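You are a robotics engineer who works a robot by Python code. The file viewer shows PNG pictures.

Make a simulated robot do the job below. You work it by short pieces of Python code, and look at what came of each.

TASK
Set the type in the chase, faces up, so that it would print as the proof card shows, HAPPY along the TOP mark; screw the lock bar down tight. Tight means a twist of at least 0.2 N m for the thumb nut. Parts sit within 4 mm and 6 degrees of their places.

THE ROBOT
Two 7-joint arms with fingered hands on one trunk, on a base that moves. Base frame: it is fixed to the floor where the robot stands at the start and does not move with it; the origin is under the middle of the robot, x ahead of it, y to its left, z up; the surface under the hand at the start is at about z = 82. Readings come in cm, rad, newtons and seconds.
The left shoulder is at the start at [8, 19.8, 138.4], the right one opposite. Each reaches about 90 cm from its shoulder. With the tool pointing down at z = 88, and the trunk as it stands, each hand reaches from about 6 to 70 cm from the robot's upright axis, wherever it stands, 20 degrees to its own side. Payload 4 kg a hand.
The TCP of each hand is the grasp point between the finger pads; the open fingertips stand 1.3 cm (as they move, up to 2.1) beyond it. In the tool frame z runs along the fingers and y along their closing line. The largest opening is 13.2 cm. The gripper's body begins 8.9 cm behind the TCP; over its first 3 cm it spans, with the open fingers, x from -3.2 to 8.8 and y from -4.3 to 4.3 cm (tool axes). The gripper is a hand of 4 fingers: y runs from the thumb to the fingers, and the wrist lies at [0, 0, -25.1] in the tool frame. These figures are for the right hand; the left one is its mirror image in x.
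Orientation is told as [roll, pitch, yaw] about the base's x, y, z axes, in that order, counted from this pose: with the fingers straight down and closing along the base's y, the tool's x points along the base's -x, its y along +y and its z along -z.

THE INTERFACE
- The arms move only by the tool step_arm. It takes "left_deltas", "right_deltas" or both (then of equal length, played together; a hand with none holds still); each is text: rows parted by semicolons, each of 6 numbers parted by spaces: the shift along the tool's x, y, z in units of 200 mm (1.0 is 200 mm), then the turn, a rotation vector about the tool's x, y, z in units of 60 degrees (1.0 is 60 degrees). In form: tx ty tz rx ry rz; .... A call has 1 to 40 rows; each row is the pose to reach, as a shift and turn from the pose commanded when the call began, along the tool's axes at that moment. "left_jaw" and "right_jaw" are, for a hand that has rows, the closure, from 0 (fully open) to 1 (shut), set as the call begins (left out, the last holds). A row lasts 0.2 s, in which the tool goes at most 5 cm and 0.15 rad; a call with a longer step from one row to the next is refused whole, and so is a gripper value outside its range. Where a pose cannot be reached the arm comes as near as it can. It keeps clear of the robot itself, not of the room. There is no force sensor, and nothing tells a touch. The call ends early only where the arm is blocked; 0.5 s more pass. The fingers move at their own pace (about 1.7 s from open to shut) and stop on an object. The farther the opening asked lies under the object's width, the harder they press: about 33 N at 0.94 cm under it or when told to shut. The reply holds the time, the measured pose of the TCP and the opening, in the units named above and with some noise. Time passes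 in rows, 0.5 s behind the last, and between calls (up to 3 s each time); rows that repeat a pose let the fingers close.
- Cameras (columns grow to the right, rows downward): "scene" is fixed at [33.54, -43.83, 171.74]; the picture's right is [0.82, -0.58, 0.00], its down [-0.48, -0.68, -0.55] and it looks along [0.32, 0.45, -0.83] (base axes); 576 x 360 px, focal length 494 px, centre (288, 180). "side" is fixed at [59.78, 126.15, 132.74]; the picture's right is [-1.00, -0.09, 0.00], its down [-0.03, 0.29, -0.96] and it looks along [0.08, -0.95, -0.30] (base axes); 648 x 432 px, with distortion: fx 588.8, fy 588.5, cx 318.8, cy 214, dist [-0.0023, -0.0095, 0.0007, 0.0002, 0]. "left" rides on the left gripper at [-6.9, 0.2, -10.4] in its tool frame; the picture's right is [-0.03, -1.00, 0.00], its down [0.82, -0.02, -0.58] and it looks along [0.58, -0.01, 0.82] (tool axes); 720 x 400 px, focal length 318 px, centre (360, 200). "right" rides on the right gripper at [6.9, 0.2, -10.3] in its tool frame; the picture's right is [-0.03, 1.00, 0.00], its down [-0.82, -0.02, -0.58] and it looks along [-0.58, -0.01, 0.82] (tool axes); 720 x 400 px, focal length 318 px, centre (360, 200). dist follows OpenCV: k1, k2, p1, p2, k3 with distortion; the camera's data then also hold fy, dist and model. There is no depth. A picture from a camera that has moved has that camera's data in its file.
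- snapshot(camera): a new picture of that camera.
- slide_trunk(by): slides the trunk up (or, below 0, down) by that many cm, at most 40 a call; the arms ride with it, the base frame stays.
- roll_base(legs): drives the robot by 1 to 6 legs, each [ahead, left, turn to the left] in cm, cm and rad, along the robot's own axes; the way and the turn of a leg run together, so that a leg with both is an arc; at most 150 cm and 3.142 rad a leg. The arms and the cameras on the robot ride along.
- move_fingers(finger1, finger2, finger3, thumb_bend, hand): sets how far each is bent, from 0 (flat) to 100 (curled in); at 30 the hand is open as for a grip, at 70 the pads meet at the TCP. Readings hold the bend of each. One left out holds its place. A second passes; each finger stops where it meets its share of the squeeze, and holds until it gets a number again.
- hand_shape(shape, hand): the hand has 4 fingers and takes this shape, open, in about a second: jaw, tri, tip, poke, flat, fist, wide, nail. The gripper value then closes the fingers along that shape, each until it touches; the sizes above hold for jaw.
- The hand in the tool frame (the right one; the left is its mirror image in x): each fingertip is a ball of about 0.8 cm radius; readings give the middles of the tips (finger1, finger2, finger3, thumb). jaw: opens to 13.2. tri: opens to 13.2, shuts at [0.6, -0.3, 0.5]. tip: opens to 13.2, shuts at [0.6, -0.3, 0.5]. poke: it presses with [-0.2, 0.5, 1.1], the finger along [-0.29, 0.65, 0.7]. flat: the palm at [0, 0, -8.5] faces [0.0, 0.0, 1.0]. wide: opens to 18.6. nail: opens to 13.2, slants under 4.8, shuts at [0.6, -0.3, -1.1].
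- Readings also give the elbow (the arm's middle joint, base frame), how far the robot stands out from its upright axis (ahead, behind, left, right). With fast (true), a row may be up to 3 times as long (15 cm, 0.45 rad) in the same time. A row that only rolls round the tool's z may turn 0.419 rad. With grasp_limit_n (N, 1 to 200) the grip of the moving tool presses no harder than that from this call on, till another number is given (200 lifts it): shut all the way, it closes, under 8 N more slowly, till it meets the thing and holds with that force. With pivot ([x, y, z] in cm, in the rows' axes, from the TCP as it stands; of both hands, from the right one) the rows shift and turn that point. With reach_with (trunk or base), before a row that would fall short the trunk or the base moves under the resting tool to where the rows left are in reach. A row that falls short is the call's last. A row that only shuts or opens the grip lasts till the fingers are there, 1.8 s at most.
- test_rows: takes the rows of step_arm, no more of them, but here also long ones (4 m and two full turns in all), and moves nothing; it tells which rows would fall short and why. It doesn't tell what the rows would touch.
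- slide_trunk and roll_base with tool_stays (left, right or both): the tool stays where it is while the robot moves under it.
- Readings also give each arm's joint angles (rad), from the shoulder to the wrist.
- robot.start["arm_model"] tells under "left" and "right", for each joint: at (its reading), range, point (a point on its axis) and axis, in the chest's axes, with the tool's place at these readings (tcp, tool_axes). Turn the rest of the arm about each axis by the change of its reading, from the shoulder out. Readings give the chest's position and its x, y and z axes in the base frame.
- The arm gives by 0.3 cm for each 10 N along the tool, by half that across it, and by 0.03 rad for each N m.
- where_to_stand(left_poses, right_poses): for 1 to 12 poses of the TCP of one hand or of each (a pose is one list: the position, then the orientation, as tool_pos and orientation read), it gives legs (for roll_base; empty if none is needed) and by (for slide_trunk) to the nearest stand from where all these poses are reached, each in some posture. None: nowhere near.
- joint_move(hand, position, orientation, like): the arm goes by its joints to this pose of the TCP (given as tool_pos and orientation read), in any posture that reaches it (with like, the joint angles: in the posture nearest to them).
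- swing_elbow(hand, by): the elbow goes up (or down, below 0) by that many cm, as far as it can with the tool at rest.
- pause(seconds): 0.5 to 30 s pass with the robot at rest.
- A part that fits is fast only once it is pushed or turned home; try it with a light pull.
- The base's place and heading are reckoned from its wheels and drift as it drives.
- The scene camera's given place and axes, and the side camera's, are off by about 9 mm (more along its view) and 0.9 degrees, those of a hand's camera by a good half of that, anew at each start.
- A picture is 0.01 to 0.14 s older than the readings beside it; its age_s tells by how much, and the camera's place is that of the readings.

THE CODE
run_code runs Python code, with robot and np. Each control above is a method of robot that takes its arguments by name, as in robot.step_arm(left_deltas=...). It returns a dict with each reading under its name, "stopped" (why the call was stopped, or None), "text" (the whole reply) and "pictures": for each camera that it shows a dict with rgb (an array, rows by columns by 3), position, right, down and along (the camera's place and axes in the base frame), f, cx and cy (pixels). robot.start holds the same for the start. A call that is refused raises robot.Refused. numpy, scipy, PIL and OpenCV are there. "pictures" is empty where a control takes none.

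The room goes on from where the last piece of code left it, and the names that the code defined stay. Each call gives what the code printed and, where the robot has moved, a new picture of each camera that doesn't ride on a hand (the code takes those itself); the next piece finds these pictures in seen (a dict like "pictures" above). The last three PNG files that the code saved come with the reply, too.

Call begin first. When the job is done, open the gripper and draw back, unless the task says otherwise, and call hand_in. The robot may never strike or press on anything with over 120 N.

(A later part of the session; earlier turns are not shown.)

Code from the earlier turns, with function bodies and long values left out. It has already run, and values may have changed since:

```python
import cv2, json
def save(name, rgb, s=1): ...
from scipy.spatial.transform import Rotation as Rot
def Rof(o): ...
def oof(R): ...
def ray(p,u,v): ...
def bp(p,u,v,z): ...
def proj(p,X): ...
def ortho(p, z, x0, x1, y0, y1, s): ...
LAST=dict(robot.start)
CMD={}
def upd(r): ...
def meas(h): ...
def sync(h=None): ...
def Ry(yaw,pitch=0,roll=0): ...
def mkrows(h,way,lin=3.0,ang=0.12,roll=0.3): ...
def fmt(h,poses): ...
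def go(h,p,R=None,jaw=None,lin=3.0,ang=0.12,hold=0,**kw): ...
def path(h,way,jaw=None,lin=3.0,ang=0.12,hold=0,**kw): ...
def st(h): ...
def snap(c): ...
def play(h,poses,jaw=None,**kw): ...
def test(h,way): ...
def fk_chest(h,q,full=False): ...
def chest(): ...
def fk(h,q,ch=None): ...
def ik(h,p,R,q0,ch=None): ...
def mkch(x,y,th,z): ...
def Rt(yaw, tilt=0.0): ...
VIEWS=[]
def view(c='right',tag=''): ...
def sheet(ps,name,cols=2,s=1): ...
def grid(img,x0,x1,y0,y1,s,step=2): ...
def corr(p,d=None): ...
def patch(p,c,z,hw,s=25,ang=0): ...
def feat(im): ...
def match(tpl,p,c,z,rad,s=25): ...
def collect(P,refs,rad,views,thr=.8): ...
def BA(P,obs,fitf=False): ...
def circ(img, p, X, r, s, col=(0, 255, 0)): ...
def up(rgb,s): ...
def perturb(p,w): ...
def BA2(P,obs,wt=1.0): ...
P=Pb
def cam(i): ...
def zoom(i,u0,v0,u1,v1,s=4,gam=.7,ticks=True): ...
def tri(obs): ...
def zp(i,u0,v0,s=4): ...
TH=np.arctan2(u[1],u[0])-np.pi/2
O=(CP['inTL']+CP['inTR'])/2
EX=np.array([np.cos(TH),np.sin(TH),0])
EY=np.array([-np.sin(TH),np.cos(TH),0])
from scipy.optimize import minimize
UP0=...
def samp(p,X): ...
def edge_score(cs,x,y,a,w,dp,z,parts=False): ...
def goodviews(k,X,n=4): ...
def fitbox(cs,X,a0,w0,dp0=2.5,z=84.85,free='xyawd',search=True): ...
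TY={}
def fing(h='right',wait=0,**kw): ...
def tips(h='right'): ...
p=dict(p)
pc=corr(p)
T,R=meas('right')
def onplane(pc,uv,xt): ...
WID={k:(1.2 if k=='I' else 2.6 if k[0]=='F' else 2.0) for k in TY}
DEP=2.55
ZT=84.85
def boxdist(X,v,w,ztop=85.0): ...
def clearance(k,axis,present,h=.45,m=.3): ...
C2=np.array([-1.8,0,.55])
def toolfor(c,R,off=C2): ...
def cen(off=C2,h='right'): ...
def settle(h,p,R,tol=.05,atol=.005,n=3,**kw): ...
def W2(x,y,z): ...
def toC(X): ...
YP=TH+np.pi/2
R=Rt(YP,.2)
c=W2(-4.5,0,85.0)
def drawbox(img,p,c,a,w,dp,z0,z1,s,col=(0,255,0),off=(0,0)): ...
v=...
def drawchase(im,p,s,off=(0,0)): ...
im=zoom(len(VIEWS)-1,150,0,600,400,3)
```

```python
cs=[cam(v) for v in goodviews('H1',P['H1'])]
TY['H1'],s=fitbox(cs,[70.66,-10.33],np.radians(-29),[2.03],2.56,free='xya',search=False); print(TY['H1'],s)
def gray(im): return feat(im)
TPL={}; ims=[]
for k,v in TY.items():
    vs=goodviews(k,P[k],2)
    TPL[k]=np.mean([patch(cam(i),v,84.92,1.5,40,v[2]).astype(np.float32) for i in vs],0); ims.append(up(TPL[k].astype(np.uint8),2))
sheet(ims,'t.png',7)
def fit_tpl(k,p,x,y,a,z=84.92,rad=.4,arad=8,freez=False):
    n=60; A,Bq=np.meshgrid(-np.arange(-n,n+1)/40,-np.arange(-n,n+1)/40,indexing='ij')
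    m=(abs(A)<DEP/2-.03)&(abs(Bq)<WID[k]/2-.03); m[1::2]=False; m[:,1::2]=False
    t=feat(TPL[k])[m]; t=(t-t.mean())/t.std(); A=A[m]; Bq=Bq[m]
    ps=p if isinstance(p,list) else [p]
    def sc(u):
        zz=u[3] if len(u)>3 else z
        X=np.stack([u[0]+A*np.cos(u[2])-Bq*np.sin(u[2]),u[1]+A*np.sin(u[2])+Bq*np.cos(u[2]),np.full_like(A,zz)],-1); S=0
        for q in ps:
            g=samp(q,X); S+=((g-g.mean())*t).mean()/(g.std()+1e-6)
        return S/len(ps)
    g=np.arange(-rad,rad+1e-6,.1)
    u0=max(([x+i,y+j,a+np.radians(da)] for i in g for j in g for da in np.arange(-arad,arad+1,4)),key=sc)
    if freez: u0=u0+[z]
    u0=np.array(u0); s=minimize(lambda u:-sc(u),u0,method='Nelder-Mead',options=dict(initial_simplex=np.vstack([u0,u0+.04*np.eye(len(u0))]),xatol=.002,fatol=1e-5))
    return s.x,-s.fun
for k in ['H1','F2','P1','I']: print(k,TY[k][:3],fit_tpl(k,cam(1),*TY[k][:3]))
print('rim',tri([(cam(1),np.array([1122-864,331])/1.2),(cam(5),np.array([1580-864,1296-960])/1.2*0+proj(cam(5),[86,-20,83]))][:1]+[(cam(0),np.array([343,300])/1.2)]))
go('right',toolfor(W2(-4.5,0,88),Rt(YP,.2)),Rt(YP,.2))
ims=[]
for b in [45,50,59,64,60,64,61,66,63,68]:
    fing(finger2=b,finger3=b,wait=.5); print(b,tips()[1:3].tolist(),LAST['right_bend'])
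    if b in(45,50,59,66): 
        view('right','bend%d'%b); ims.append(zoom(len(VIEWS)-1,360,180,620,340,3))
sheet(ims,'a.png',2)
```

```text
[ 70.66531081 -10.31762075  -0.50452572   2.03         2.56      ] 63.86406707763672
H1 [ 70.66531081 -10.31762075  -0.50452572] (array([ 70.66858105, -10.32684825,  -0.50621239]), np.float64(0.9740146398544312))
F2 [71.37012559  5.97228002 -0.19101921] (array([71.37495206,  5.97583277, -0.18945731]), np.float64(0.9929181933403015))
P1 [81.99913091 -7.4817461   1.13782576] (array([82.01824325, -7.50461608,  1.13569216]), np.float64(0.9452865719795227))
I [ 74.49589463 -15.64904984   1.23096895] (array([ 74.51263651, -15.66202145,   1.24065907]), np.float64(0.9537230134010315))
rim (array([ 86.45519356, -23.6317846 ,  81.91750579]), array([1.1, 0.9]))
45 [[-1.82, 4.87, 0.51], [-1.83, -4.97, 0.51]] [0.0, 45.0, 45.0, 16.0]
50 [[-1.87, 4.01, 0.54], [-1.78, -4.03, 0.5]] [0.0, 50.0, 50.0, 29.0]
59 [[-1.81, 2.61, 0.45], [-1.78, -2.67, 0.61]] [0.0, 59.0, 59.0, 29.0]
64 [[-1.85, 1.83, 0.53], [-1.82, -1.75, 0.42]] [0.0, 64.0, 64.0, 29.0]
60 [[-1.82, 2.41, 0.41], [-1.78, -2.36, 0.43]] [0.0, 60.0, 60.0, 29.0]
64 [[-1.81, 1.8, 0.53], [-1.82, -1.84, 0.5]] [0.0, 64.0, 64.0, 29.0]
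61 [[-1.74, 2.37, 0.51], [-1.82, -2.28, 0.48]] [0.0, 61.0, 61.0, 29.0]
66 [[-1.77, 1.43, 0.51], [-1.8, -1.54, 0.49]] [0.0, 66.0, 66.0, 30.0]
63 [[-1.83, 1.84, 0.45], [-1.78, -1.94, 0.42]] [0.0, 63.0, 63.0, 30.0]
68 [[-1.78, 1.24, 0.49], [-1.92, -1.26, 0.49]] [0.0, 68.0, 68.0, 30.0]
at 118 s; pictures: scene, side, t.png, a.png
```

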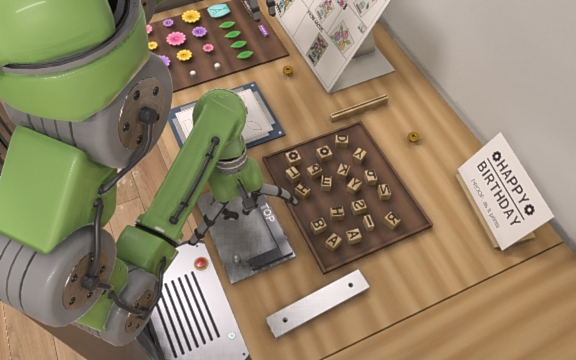

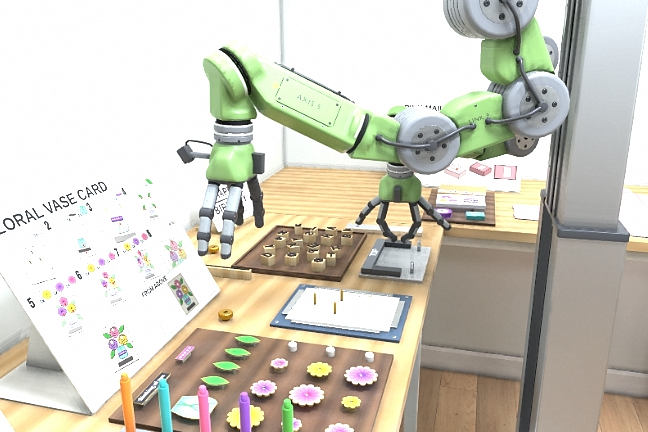

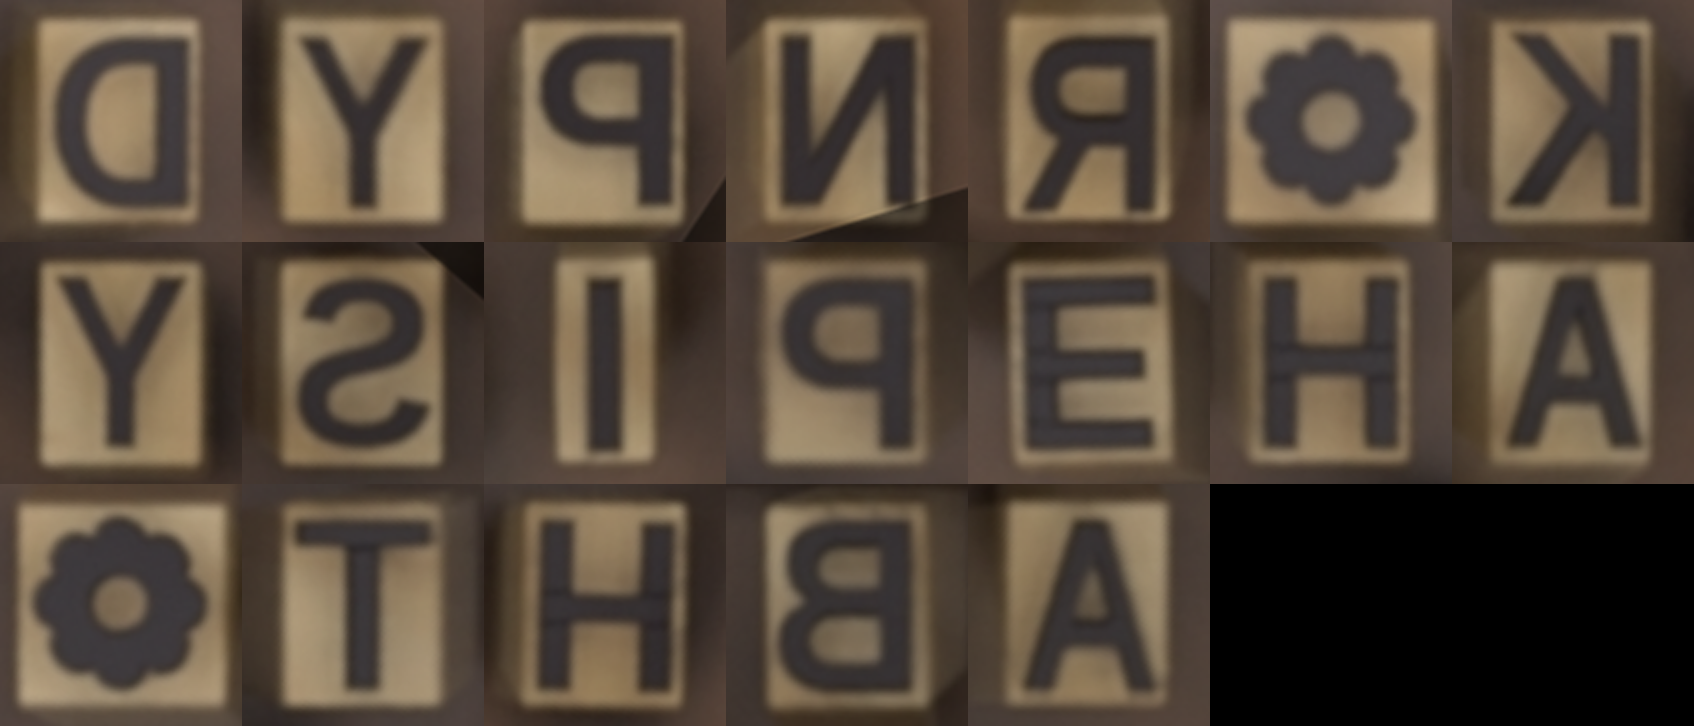

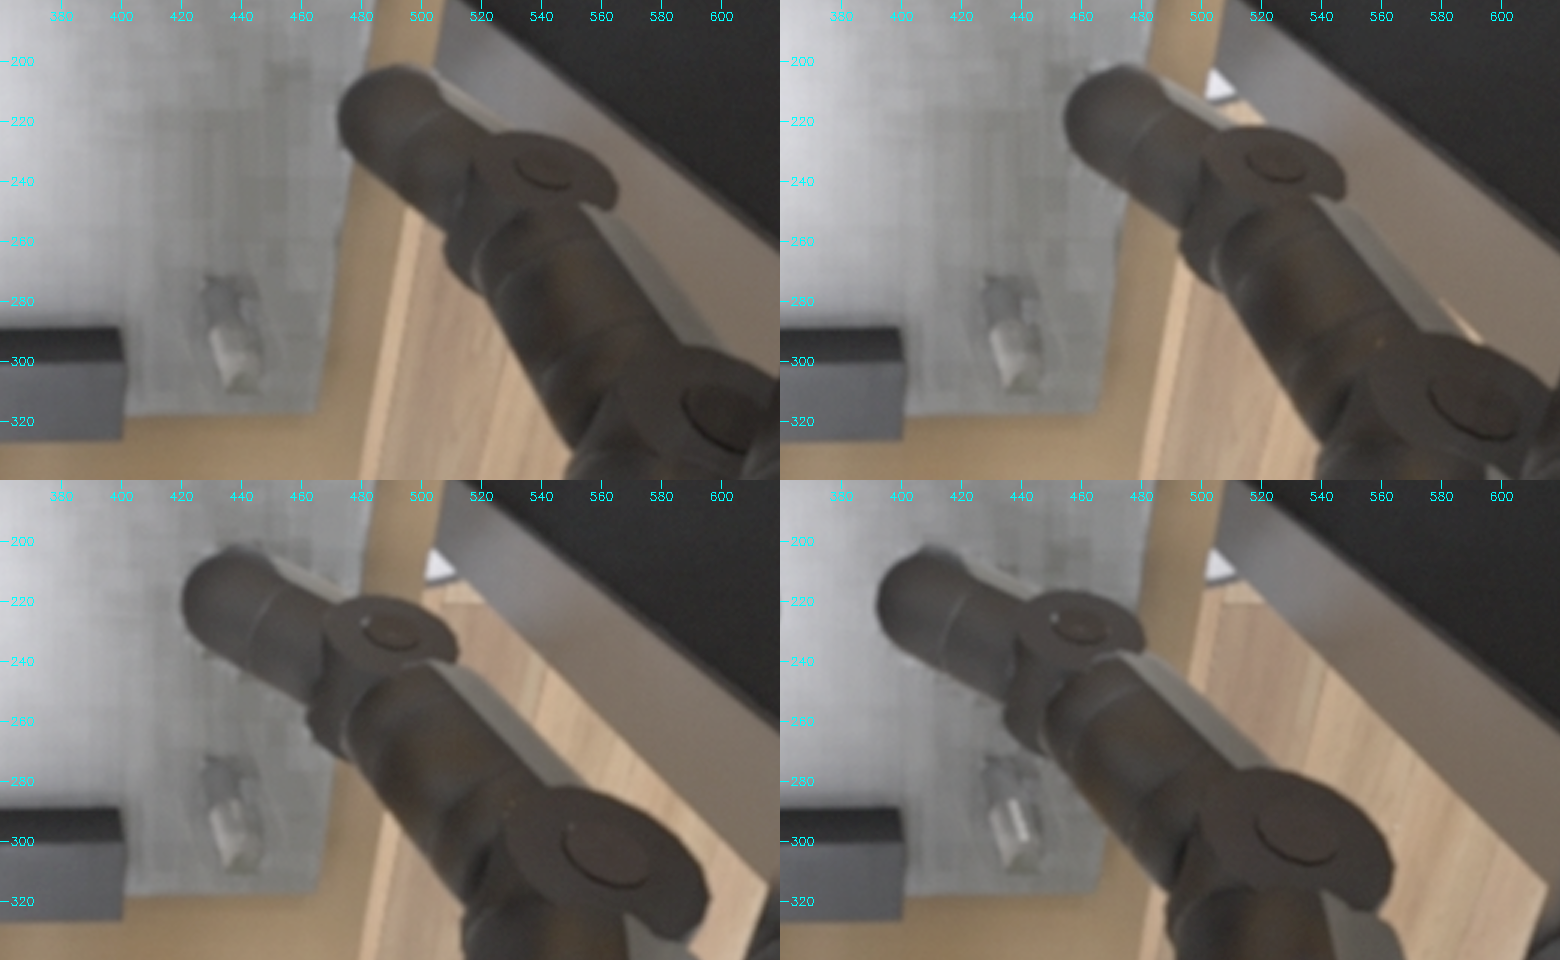

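```python
C2=np.array([-1.8,0,.5]); TILT=.22; HY=YP; HT=.2; ZG=84.92
def RR(yaw,tilt=TILT,roll=0.): return Ry(yaw)@Rot.from_rotvec([roll,0,0]).as_matrix()@Rot.from_rotvec([0,tilt,0]).as_matrix()
def travel(c,yaw,tilt=TILT,roll=0.,off=C2,ztr=89.5,lin=3.0):
    global HY,HT
    T,R=CMD['right']; c0=T+R@off; way=[]
    if c0[2]<ztr-.05: way.append((T+[0,0,ztr-c0[2]],R)); c0=c0.copy(); c0[2]=ztr
    n=max(1,int(np.ceil(abs(yaw-HY)/.4))); c1=np.array([c[0],c[1],max(ztr,c[2])])
    for i in range(1,n+1):
        Ri=RR(HY+(yaw-HY)*i/n,HT+(tilt-HT)*i/n,roll*i/n); way.append((toolfor(c0+(c1-c0)*i/n,Ri,off),Ri))
    if c[2]<ztr: way.append((toolfor(c,Ri,off),Ri))
    t=test('right',way)
    if not t.startswith('every'): raise RuntimeError(t)
    path('right',way,lin=lin,ang=.135,hold=1); HY,HT=yaw,tilt
    return Ri
def mv(c,R,off=C2,lin=.8,fine=True,hold=1,**kw):
    go('right',toolfor(c,R,off),R,lin=lin,hold=hold,**kw)
    if fine: return settle('right',toolfor(c,R,off),R,tol=.06)
def look(tag=''):
    view('right',tag); return cam(len(VIEWS)-1)
def wrapto(a,lo): return (a-lo)%(2*np.pi)+lo
ZTOP={k:84.85 for k in TY}
def overlay(name=None,keys=None,box=(200,60,560,340),s=4,chase=False):
    i=len(VIEWS)-1; im=zoom(i,*box,s,.8); p=cam(i)
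    for k in keys or []: drawbox(im,p,TY[k],TY[k][2],WID[k],DEP,None,ZTOP[k],s,off=np.array(box[:2]))
    if chase: drawchase(im,p,s,box[:2])
    if name: save(name,im)
    return im
def hover(k,yaw,b,shift=(0,0)):
    fing(finger2=b,finger3=b)
    v=TY[k]; R=travel([v[0],v[1],86.7],yaw,ztr=max(89.5,0)); settle('right',toolfor([v[0],v[1],86.7],R),R)
    p=look('hover '+k); u,s=fit_tpl(k,p,*v[:3],z=ZTOP[k]+.07); print('hover',k,'moved',np.round(u[:2]-v[:2],2),round(np.degrees(u[2]-v[2]),1),'score',round(s,3))
    if s>.85: TY[k][:3]=u
    else: raise RuntimeError('poor match')
    return R
k='F2'; yaw=wrapto(TY[k][2]+np.pi/2,-2.0); print(yaw)
R=hover(k,yaw,59.5); overlay('a.png',[k]); print(tips())
c=np.array([TY[k][0],TY[k][1],85.6]); print(mv(c,R)); c[2]=84.35; print(mv(c,R,lin=.5,fine=False)); print(cen()-c)
p=look(); overlay('b.png',[k]); print(fit_tpl(k,p,*TY[k][:3]),TY[k],tips())
```

```text
1.3797771192798751
hover F2 moved [ 0.   -0.01] 0.3 score 0.99
[[ 1.76 10.41 -1.24]
 [-1.86  2.56  0.55]
 [-1.8  -2.59  0.52]
 [ 1.82 -9.89 -1.  ]]
[-0.06115618  0.02155978 -0.08076205]
None
[-0.17876546 -0.1728719   0.00553777]
(array([71.3827381 ,  6.1221443 , -0.18859566]), np.float64(0.9878570437431335)) [71.37395009  5.96597482 -0.18552802  2.62619965  2.5444633 ] [[ 1.76 10.41 -1.24]
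 [-1.86  2.56  0.55]
 [-1.8  -2.59  0.52]
 [ 1.82 -9.89 -1.  ]]
at 127 s; pictures: scene, side, a.png, b.png
```

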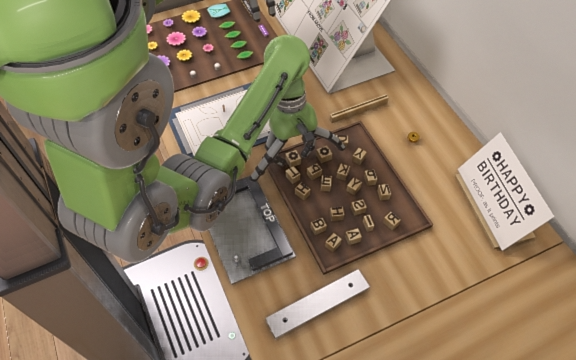

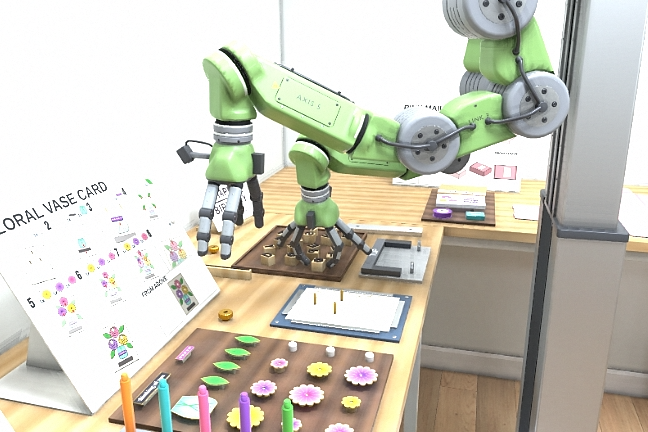

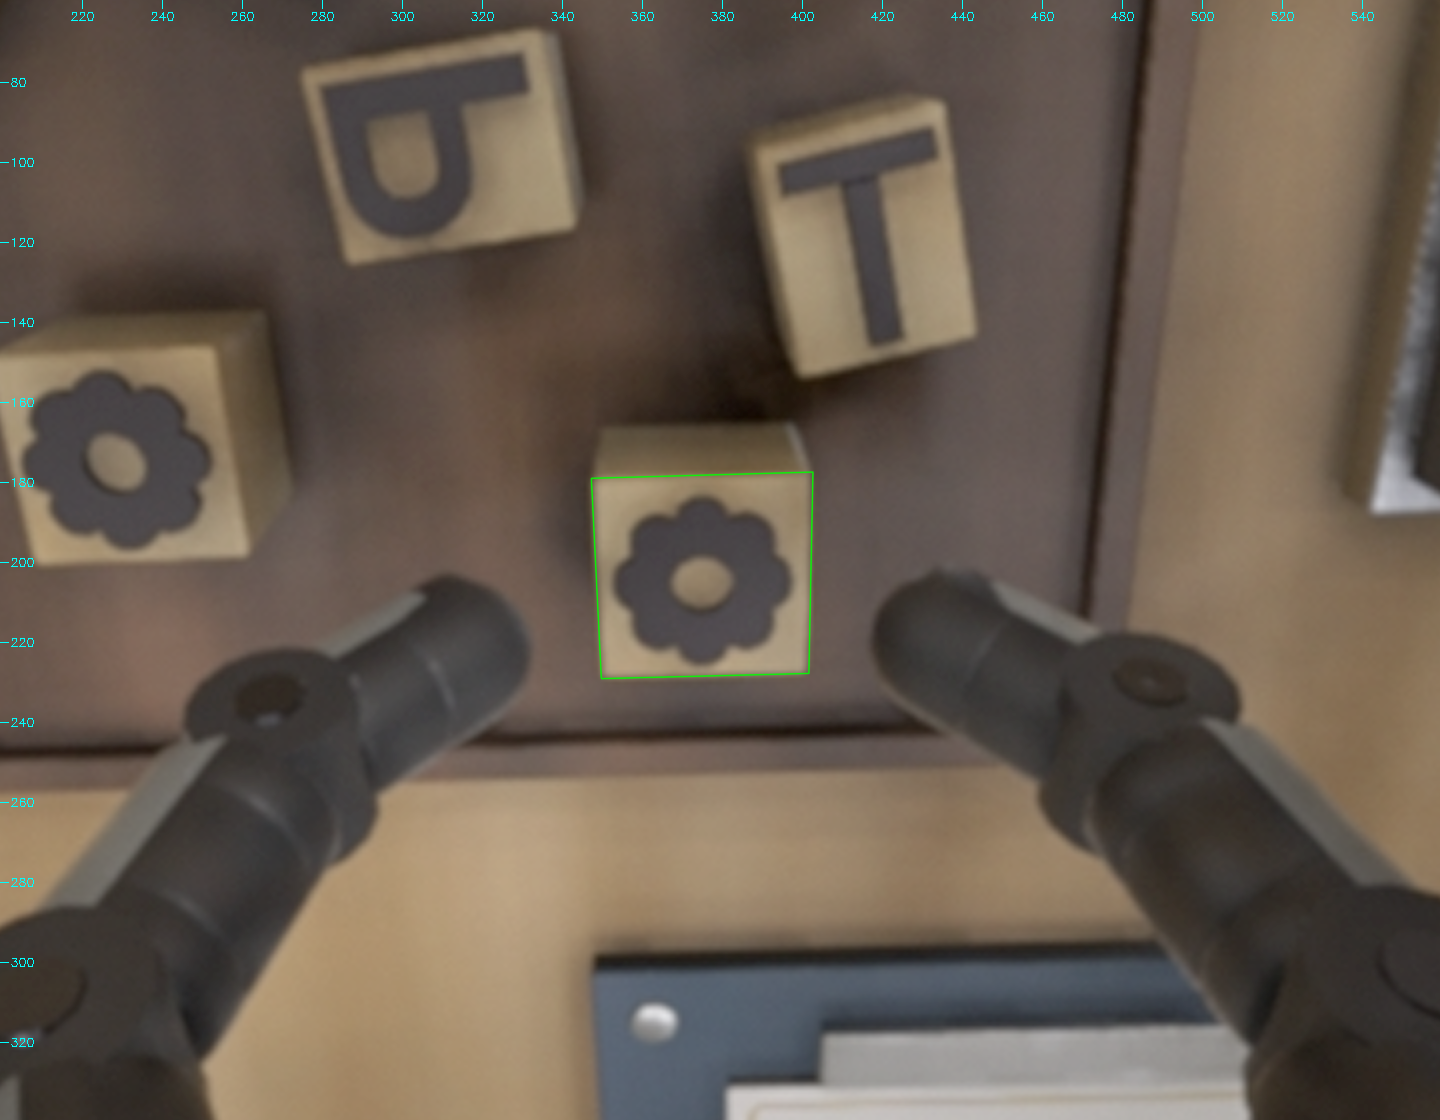

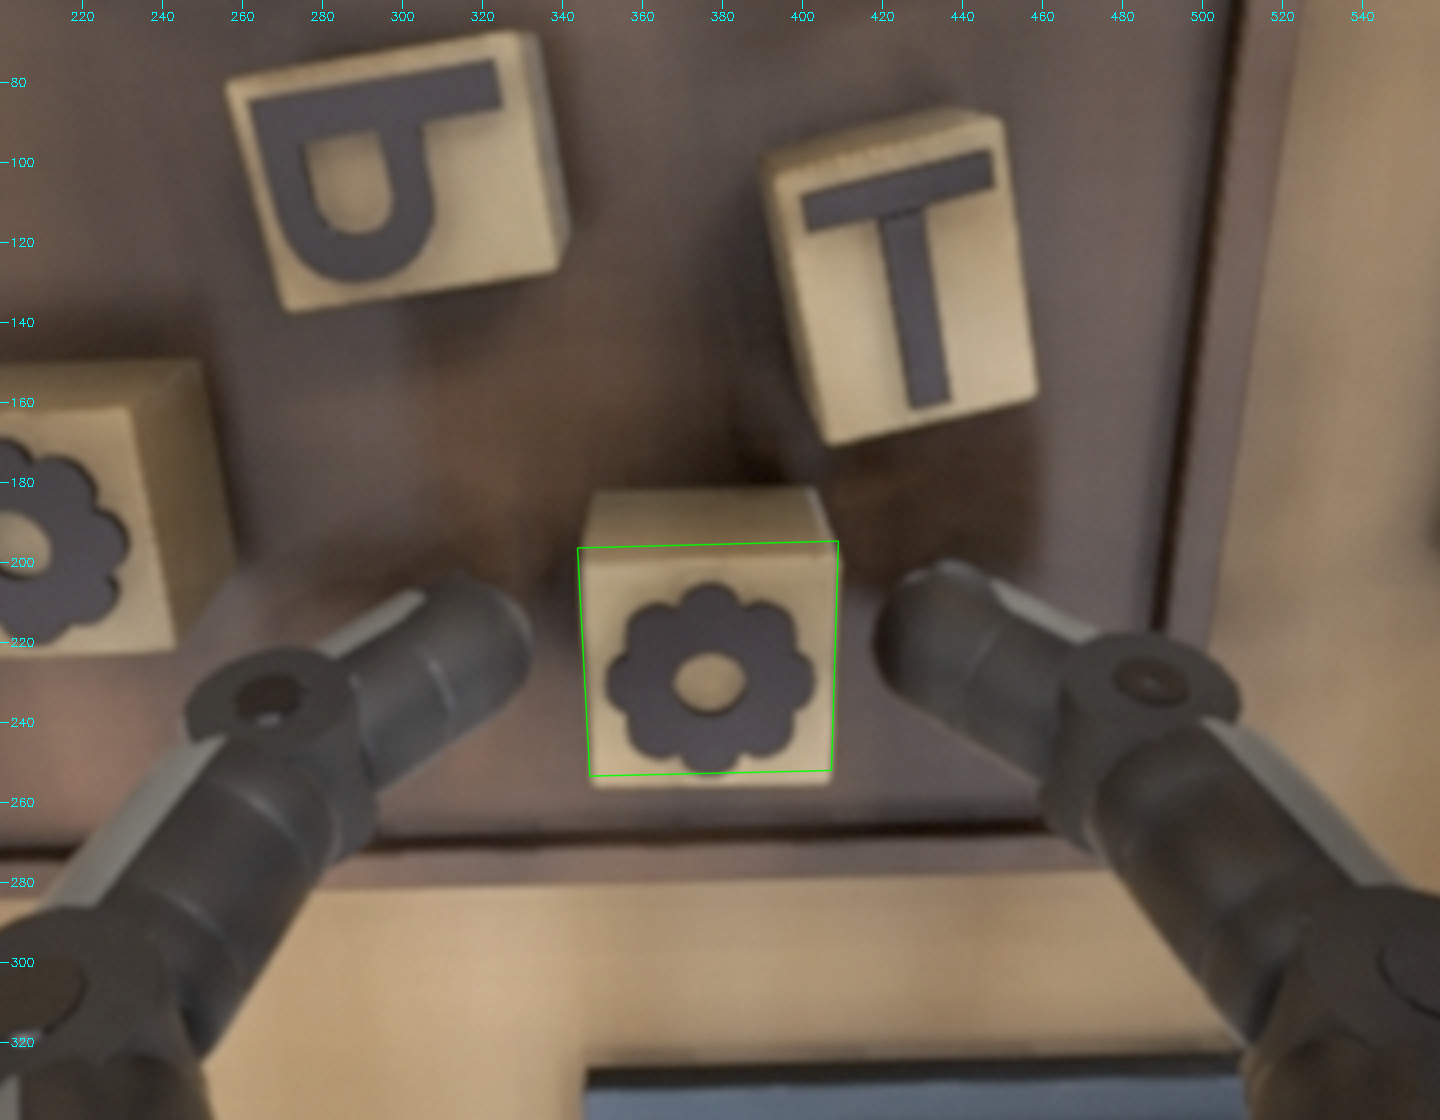

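```python
M=[];
for p in VIEWS:
    T,R_=p['tool']; M.append(np.r_[R_.T@(p['position']-T),R_.T@p['right'],R_.T@p['down'],R_.T@p['along']])
M=np.array(M); print(np.round(M.mean(0),4),np.round(M.std(0),4))
R=RR(HY)
r=fing(finger2=64.5,finger3=64.5,wait=.5); print(tips(),r['right_bend'])
p=look(); u,s=fit_tpl(k,p,*TY[k][:3],freez=True); print(u,s); TY[k][:3]=u[:3]; im1=overlay(None,[k],(280,140,480,300))
c0=cen(); go('right',CMD['right'][0]+[0,0,3],R,lin=.8,hold=1,grasp_limit_n=15); print(tips())
p=look(); u,s=fit_tpl(k,p,*TY[k][:3],z=ZG+3,freez=True); print(u,s,cen()); TY[k][:3]=u[:3]; ZTOP[k]=u[3]-.07; im2=overlay(None,[k],(280,140,480,300))
sheet([im1,im2],'a.png')
```

```text
[  6.9447   0.1318 -10.2253  -0.0252   0.9997   0.      -0.8163  -0.0206
  -0.5773  -0.5771  -0.0146   0.8166] [1.07e-01 9.79e-02 6.06e-02 1.50e-03 1.00e-04 1.40e-03 1.00e-03 1.70e-03
 1.50e-03 1.50e-03 1.20e-03 1.00e-03]
[[ 1.76 10.41 -1.24]
 [-1.82  1.9   0.52]
 [-1.79 -1.83  0.46]
 [ 1.82 -9.89 -1.  ]] [0.0, 63.0, 64.0, 30.0]
[71.39549028  6.08446934 -0.1825132  85.01568642] 0.9881840944290161
[[ 1.82 10.47 -1.45]
 [-1.82  1.8   0.5 ]
 [-1.83 -2.    0.48]
 [ 1.84 -9.69 -0.86]]
[71.37651466  6.03278107 -0.18835929 88.05138815] 0.9829791784286499 [71.35626413  5.87289156 87.37553992]
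at 130 s; pictures: scene, side, a.png
```

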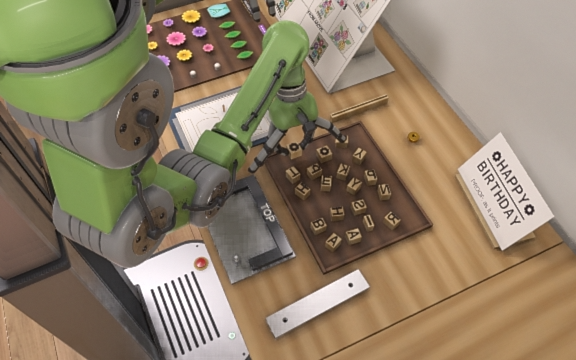

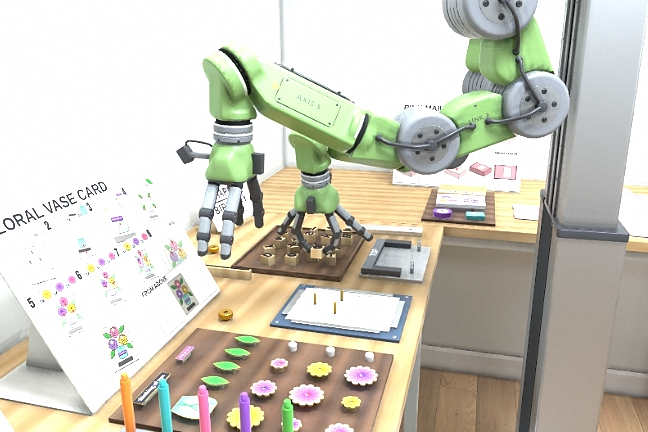

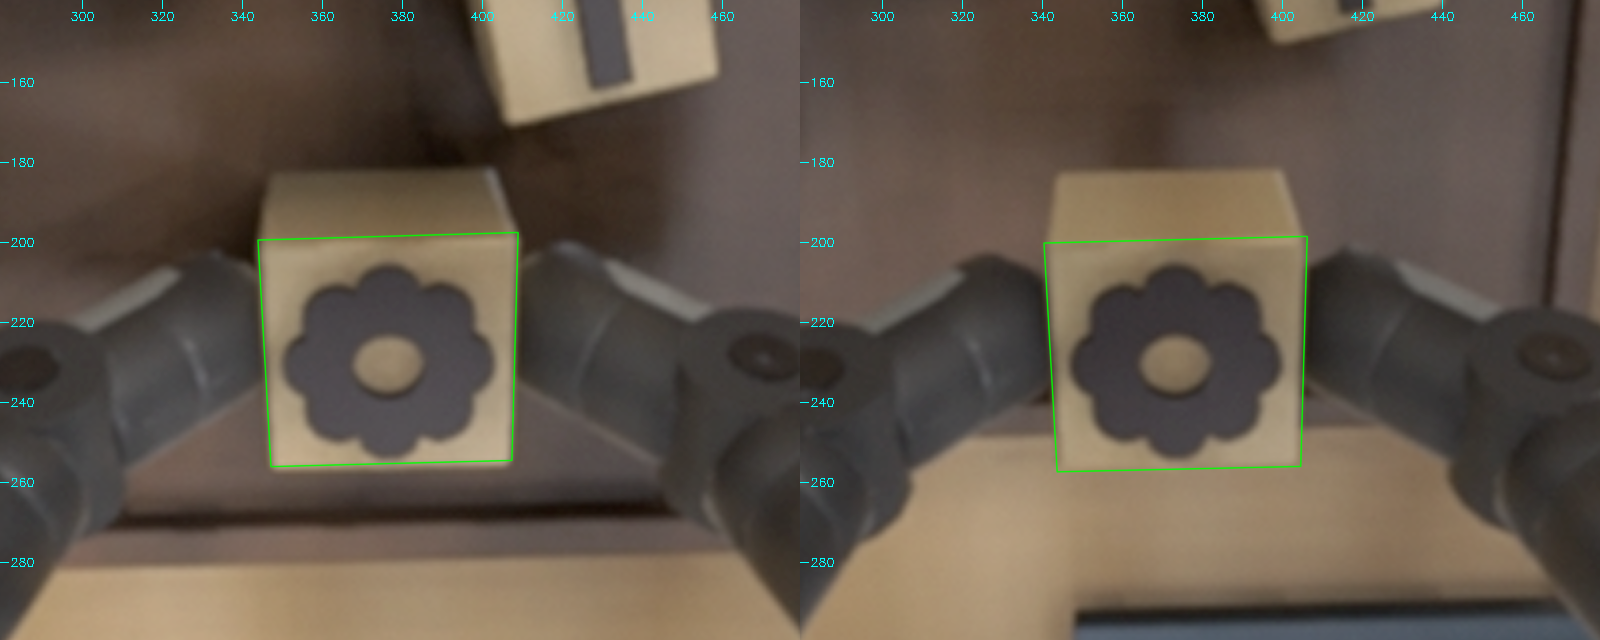

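```python
MC=M.mean(0)[3:].reshape(3,3).T; U_,_,Vt_=np.linalg.svd(MC); MC=U_@Vt_; PC=np.array([6.9,.2,-10.3])
def toolof(p):
    Mx=np.array([p['right'],p['down'],p['along']]).T; U_,_,Vt_=np.linalg.svd(Mx); R_=U_@Vt_@MC.T
    return p['position']-R_@PC,R_
print(meas('right')[0])
for i in range(5):
    p=snap('right'); T,R_=toolof(p); r=upd(robot.pause(seconds=.5)); print(np.round(T,2),np.round(oof(R_),4),r['right_tool_pos'],r['right_orientation'],tips()[1:3,1])
print(np.round([v['tool'][1].T@(toolof(v)[0]-v['tool'][0]) for v in VIEWS],2))
```

```text
[71.04  4.27 88.31]
[71.01  4.38 88.15] [8.000e-04 2.210e-01 1.377e+00] [71.04, 4.28, 88.28] [-0.001, 0.223, 1.377] [ 1.8 -2. ]
[71.    4.4  88.12] [0.0019 0.2218 1.3775] [71.04, 4.28, 88.28] [-0.001, 0.223, 1.377] [ 1.8 -2. ]
[71.    4.4  88.12] [0.0019 0.2217 1.3776] [71.04, 4.28, 88.28] [-0.001, 0.223, 1.377] [ 1.8 -2. ]
[71.01  4.4  88.12] [0.0018 0.2217 1.3776] [71.04, 4.28, 88.28] [-0.001, 0.223, 1.377] [ 1.8 -2. ]
[71.01  4.4  88.12] [0.0018 0.2217 1.3776] [71.04, 4.28, 88.28] [-0.001, 0.223, 1.377] [ 1.8 -2. ]
[[-0.15 -0.02 -0.03]
 [-0.04  0.01  0.12]
 [-0.1  -0.1   0.1 ]
 [ 0.07 -0.27  0.08]
 [ 0.04 -0.04  0.11]
 [ 0.12  0.07  0.03]
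 [ 0.11 -0.05  0.04]
 [ 0.07 -0.12  0.11]
 [ 0.03  0.02  0.1 ]
 [ 0.25  0.11  0.23]
 [ 0.15 -0.02  0.22]
 [-0.02  0.01  0.03]
 [-0.06  0.06  0.03]
 [-0.01 -0.07  0.11]
 [ 0.08 -0.08  0.07]
 [ 0.   -0.28  0.09]
 [ 0.16 -0.1   0.03]
 [ 0.16 -0.1   0.03]
 [ 0.16 -0.1   0.03]
 [ 0.16 -0.1   0.03]
 [ 0.05 -0.1   0.04]
 [-0.26 -0.23  0.05]
 [-0.26 -0.22  0.06]
 [-0.14  0.05  0.13]]
at 132 s; pictures: scene, side
```

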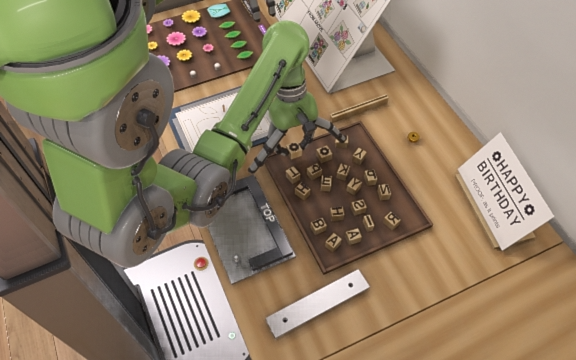

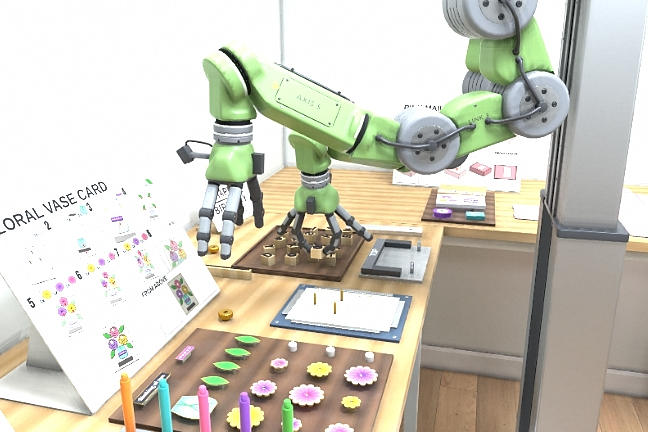

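```python
PC=np.array([6.9,.17,-10.25])
def now():
    return toolof(snap('right'))
def lookT(tag=''):
    p=view('right',tag); p['tool']=toolof(p); return cam(len(VIEWS)-1),p['tool']
def settle(h,p,R,tol=.04,atol=.004,n=3,**kw):
    for i in range(n+1):
        T,Rm=now(); e=np.linalg.norm(T-p); ea=np.linalg.norm(Rot.from_matrix(Rm.T@R).as_rotvec())
        if (e<tol and ea<atol) or i==n: break
        if e>.8: print('settle: large error',e); break
        CMD[h]=(T,Rm); go(h,p,R,hold=2,**kw)
    return np.round(T-p,2),round(ea,4),i
CV=[]
for y,z in [(3,87),(-1,87),(-5,86.6)]:
    R=travel(W2(-3.5,y,z),YP,ztr=89.5 if y==3 else 86.5); print(settle('right',toolfor(W2(-3.5,y,z),R),R)); lookT('chase'); CV.append(len(VIEWS)-1)
def orthoC(p,z,x0,x1,y0,y1,s):
    xs=np.arange(x1,x0,-1/s); ys=np.arange(y1,y0,-1/s); X,Y=np.meshgrid(xs,ys,indexing='ij')
    Pw=O[None,None]+X[...,None]*EX+Y[...,None]*EY; Pw[...,2]=z
    uv=proj(p,Pw).astype(np.float32); im=cv2.remap(p['rgb'],uv[...,0],uv[...,1],cv2.INTER_CUBIC)
    return (255*(im/255.)**.75).astype(np.uint8)
BC=(-10,3,-11,11)
def marks(im,B,s):
    f=lambda x,y:(int(round((B[3]-y)*s)),int(round((B[1]-x)*s)))
    for y in(-10,-7.8,7.8,10):
        for x in np.arange(-6,0,1.5): cv2.line(im,f(x,y),f(x+.4,y),(0,255,0),1)
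    for y in np.arange(-10,10,1.5):
        for x in(0,2.2): cv2.line(im,f(x,y),f(x,y+.4),(0,255,0),1)
    for y in(-9,8.6): cv2.line(im,f(-6.25,y),f(-6.25,y+.4),(0,255,0),1)
    return im
sheet([marks(orthoC(cam(i),83.95,*BC,42),BC,42) for i in CV+[13,12,8]],'a.png',2)
```

```text
(array([ 0.09,  0.02, -0.02]), np.float64(0.002), 3)
(array([-0.06, -0.06, -0.01]), np.float64(0.0021), 3)
(array([-0.03, -0.11,  0.15]), np.float64(0.0073), 3)
at 143 s; pictures: scene, side, a.png
```

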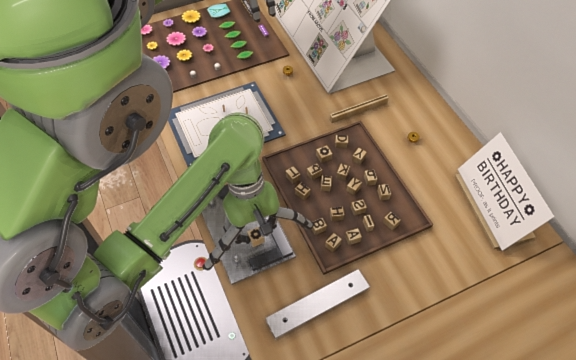

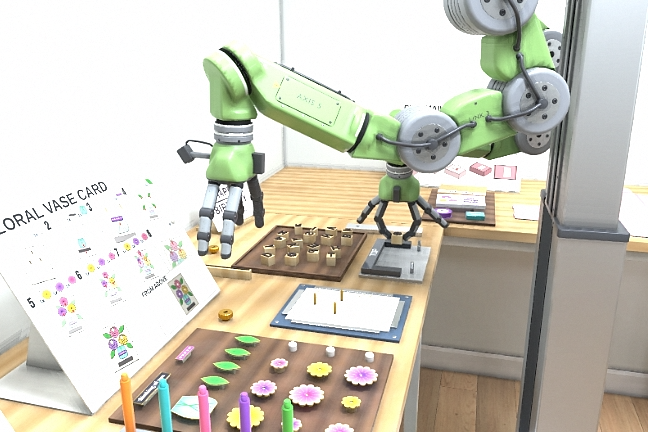

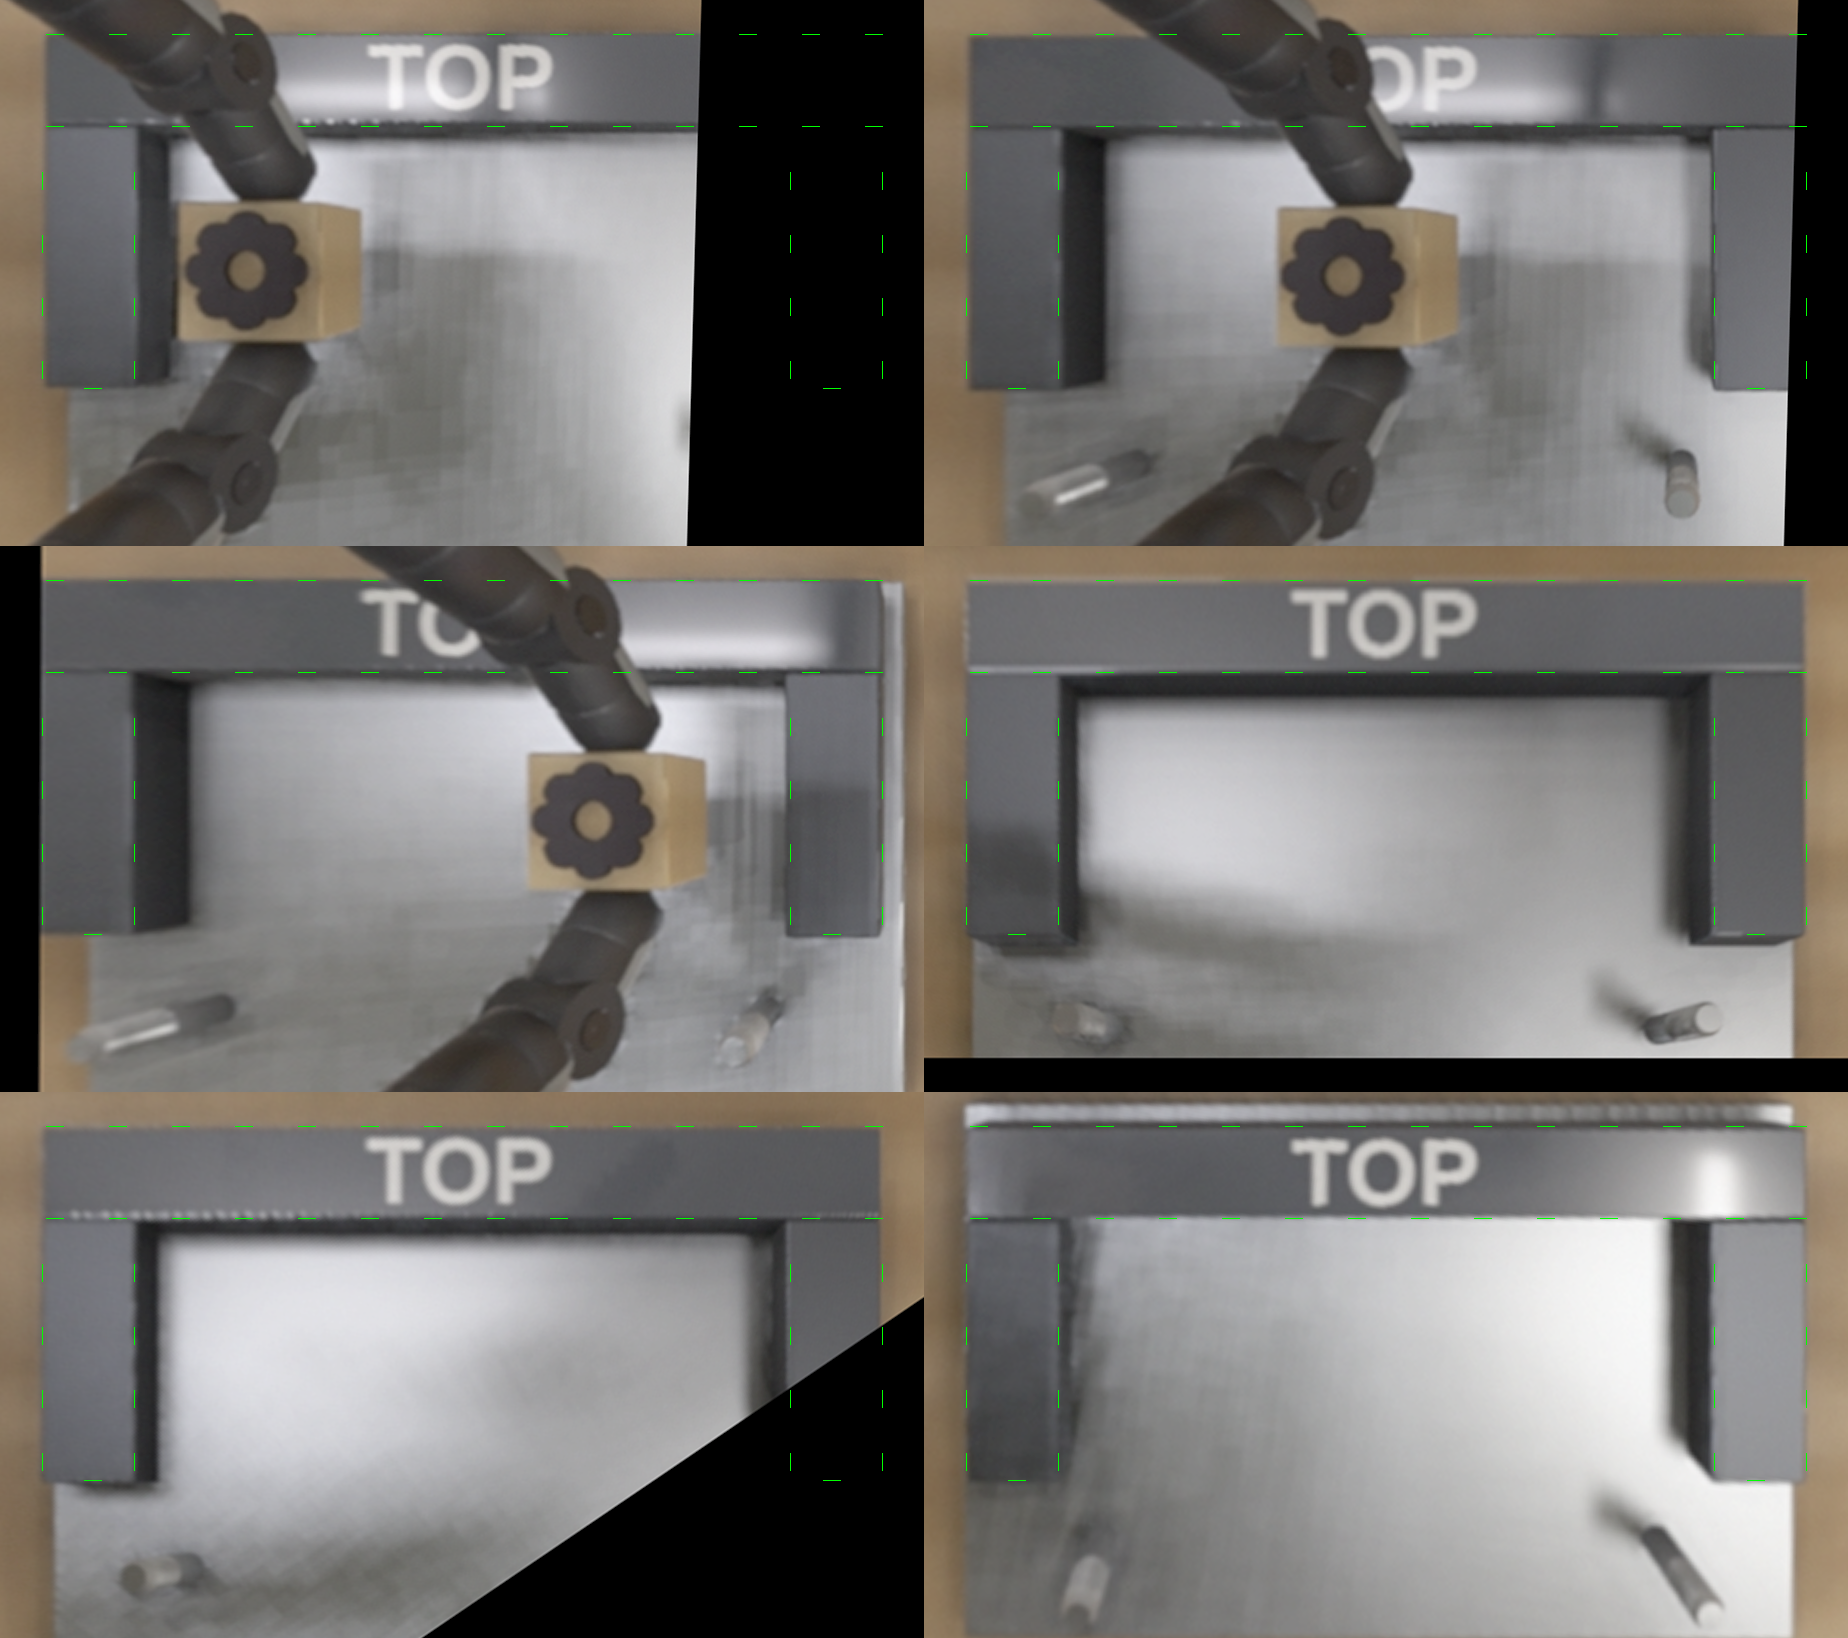

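```python
HW=7.75
def err():
    T,R_=now(); e=T-CMD['right'][0]; return np.round([e@EX,e@EY,e[2]],2),np.round(Rot.from_matrix(R_@CMD['right'][1].T).as_rotvec(),3)
def lg(t): print(t,*err(),LAST['right_elbow'],LAST['chest position'][2],LAST['right_joint angles'])
lg('start')
for i in range(3): upd(robot.pause(seconds=.5)); lg('pause')
for d in [(0,0,0),(0,0,0),(.1,0,0),(.1,0,0),(-.2,0,0),(0,.1,0),(0,.1,0),(0,-.2,0),(0,0,.1),(0,0,-.1),(0,1,0),(0,-1,0)]:
    go('right',CMD['right'][0]+d[0]*EX+d[1]*EY+[0,0,d[2]],hold=1); lg(d); upd(robot.pause(seconds=1)); lg('   pause')
```

```text
start [-0.02 -0.11  0.15] [ 0.003 -0.004  0.005] [24.75, -11.75, 110.87] 137.76 [-0.457, -0.955, 0.784, 1.901, 2.103, 2.299, -0.403]
pause [-0.02 -0.1   0.14] [ 0.003 -0.004  0.005] [24.75, -11.75, 110.87] 137.76 [-0.457, -0.955, 0.784, 1.901, 2.103, 2.299, -0.403]
pause [-0.02 -0.1   0.14] [ 0.003 -0.004  0.005] [24.75, -11.75, 110.87] 137.76 [-0.457, -0.955, 0.784, 1.901, 2.103, 2.299, -0.403]
pause [-0.01 -0.1   0.14] [ 0.003 -0.004  0.005] [24.75, -11.75, 110.87] 137.76 [-0.457, -0.955, 0.784, 1.901, 2.103, 2.299, -0.403]
(0, 0, 0) [-0.02 -0.1   0.14] [ 0.003 -0.004  0.005] [24.75, -11.75, 110.87] 137.76 [-0.457, -0.955, 0.784, 1.901, 2.103, 2.299, -0.403]
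   pause [-0.02 -0.1   0.14] [ 0.003 -0.004  0.005] [24.75, -11.75, 110.87] 137.76 [-0.457, -0.955, 0.784, 1.901, 2.103, 2.299, -0.403]
(0, 0, 0) [-0.02 -0.1   0.14] [ 0.003 -0.004  0.005] [24.75, -11.75, 110.87] 137.76 [-0.457, -0.955, 0.784, 1.901, 2.103, 2.299, -0.403]
   pause [-0.02 -0.1   0.14] [ 0.003 -0.004  0.005] [24.75, -11.75, 110.87] 137.76 [-0.457, -0.955, 0.784, 1.901, 2.103, 2.299, -0.403]
(0.1, 0, 0) [-0.07 -0.14 -0.02] [ 0.004 -0.003  0.007] [24.75, -12.06, 110.94] 137.76 [-0.456, -0.951, 0.784, 1.897, 2.103, 2.299, -0.403]
   pause [-0.07 -0.15 -0.01] [ 0.004 -0.004  0.007] [24.97, -11.52, 110.56] 137.76 [-0.456, -0.951, 0.784, 1.899, 2.103, 2.297, -0.403]
(0.1, 0, 0) [-0.17 -0.15 -0.01] [ 0.004 -0.004  0.007] [24.97, -11.52, 110.56] 137.76 [-0.456, -0.951, 0.784, 1.899, 2.103, 2.297, -0.403]
   pause [-0.17 -0.15 -0.01] [ 0.004 -0.004  0.007] [24.97, -11.52, 110.56] 137.76 [-0.456, -0.951, 0.784, 1.899, 2.103, 2.297, -0.403]
(-0.2, 0, 0) [-0.19 -0.18  0.07] [ 0.003 -0.005  0.008] [24.66, -11.74, 111.08] 137.76 [-0.459, -0.955, 0.78, 1.902, 2.103, 2.297, -0.4]
   pause [-0.18 -0.18  0.07] [ 0.003 -0.005  0.007] [24.62, -11.9, 110.93] 137.76 [-0.459, -0.955, 0.78, 1.902, 2.103, 2.297, -0.4]
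(0, 0.1, 0) [-0.08 -0.19 -0.02] [ 0.003 -0.003  0.008] [24.95, -11.92, 110.7] 137.76 [-0.463, -0.955, 0.78, 1.902, 2.103, 2.297, -0.396]
   pause [-0.09 -0.19 -0.03] [ 0.003 -0.003  0.008] [24.95, -11.92, 110.7] 137.76 [-0.463, -0.955, 0.78, 1.902, 2.105, 2.297, -0.396]
(0, 0.1, 0) [-0.09 -0.16  0.02] [ 0.004 -0.003  0.006] [24.63, -11.98, 110.88] 137.76 [-0.469, -0.953, 0.784, 1.901, 2.1, 2.304, -0.394]
   pause [-0.09 -0.17  0.02] [ 0.004 -0.003  0.006] [24.79, -11.68, 111.08] 137.76 [-0.469, -0.953, 0.784, 1.901, 2.1, 2.304, -0.394]
(0, -0.2, 0) [-0.06 -0.04  0.04] [ 0.003 -0.004  0.007] [24.74, -11.82, 110.63] 137.76 [-0.461, -0.955, 0.782, 1.902, 2.103, 2.297, -0.398]
   pause [-0.06 -0.05  0.04] [ 0.003 -0.004  0.007] [24.74, -11.82, 110.63] 137.76 [-0.461, -0.955, 0.78, 1.902, 2.103, 2.299, -0.398]
(0, 0, 0.1) [-0.2  -0.08  0.06] [ 0.005 -0.003  0.008] [24.62, -11.65, 111.03] 137.76 [-0.461, -0.958, 0.782, 1.906, 2.101, 2.299, -0.4]
   pause [-0.2  -0.07  0.06] [ 0.005 -0.003  0.008] [24.62, -11.65, 111.03] 137.76 [-0.461, -0.958, 0.782, 1.906, 2.101, 2.3, -0.4]
(0, 0, -0.1) [-0.22 -0.08  0.08] [ 0.004 -0.005  0.007] [24.62, -11.65, 111.03] 137.76 [-0.461, -0.956, 0.78, 1.904, 2.103, 2.297, -0.398]
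   pause [-0.23 -0.09  0.08] [ 0.004 -0.005  0.007] [24.62, -11.65, 111.03] 137.76 [-0.461, -0.956, 0.78, 1.904, 2.103, 2.297, -0.398]
(0, 1, 0) [-0.2  -0.   -0.02] [ 0.002 -0.003  0.008] [25.4, -12.34, 110.97] 137.76 [-0.515, -0.941, 0.787, 1.89, 2.087, 2.327, -0.367]
   pause [-0.21 -0.03 -0.01] [ 0.004 -0.003  0.007] [25.4, -12.37, 110.74] 137.76 [-0.511, -0.942, 0.787, 1.89, 2.089, 2.327, -0.368]
(0, -1, 0) [-0.1  -0.03 -0.12] [ 0.003 -0.003  0.005] [24.91, -11.85, 111.1] 137.76 [-0.461, -0.953, 0.78, 1.904, 2.103, 2.299, -0.398]
   pause [-0.08  0.   -0.14] [ 0.002 -0.003  0.005] [24.91, -11.85, 111.1] 137.76 [-0.464, -0.953, 0.78, 1.902, 2.101, 2.3, -0.396]
at 163 s; pictures: scene, side
```

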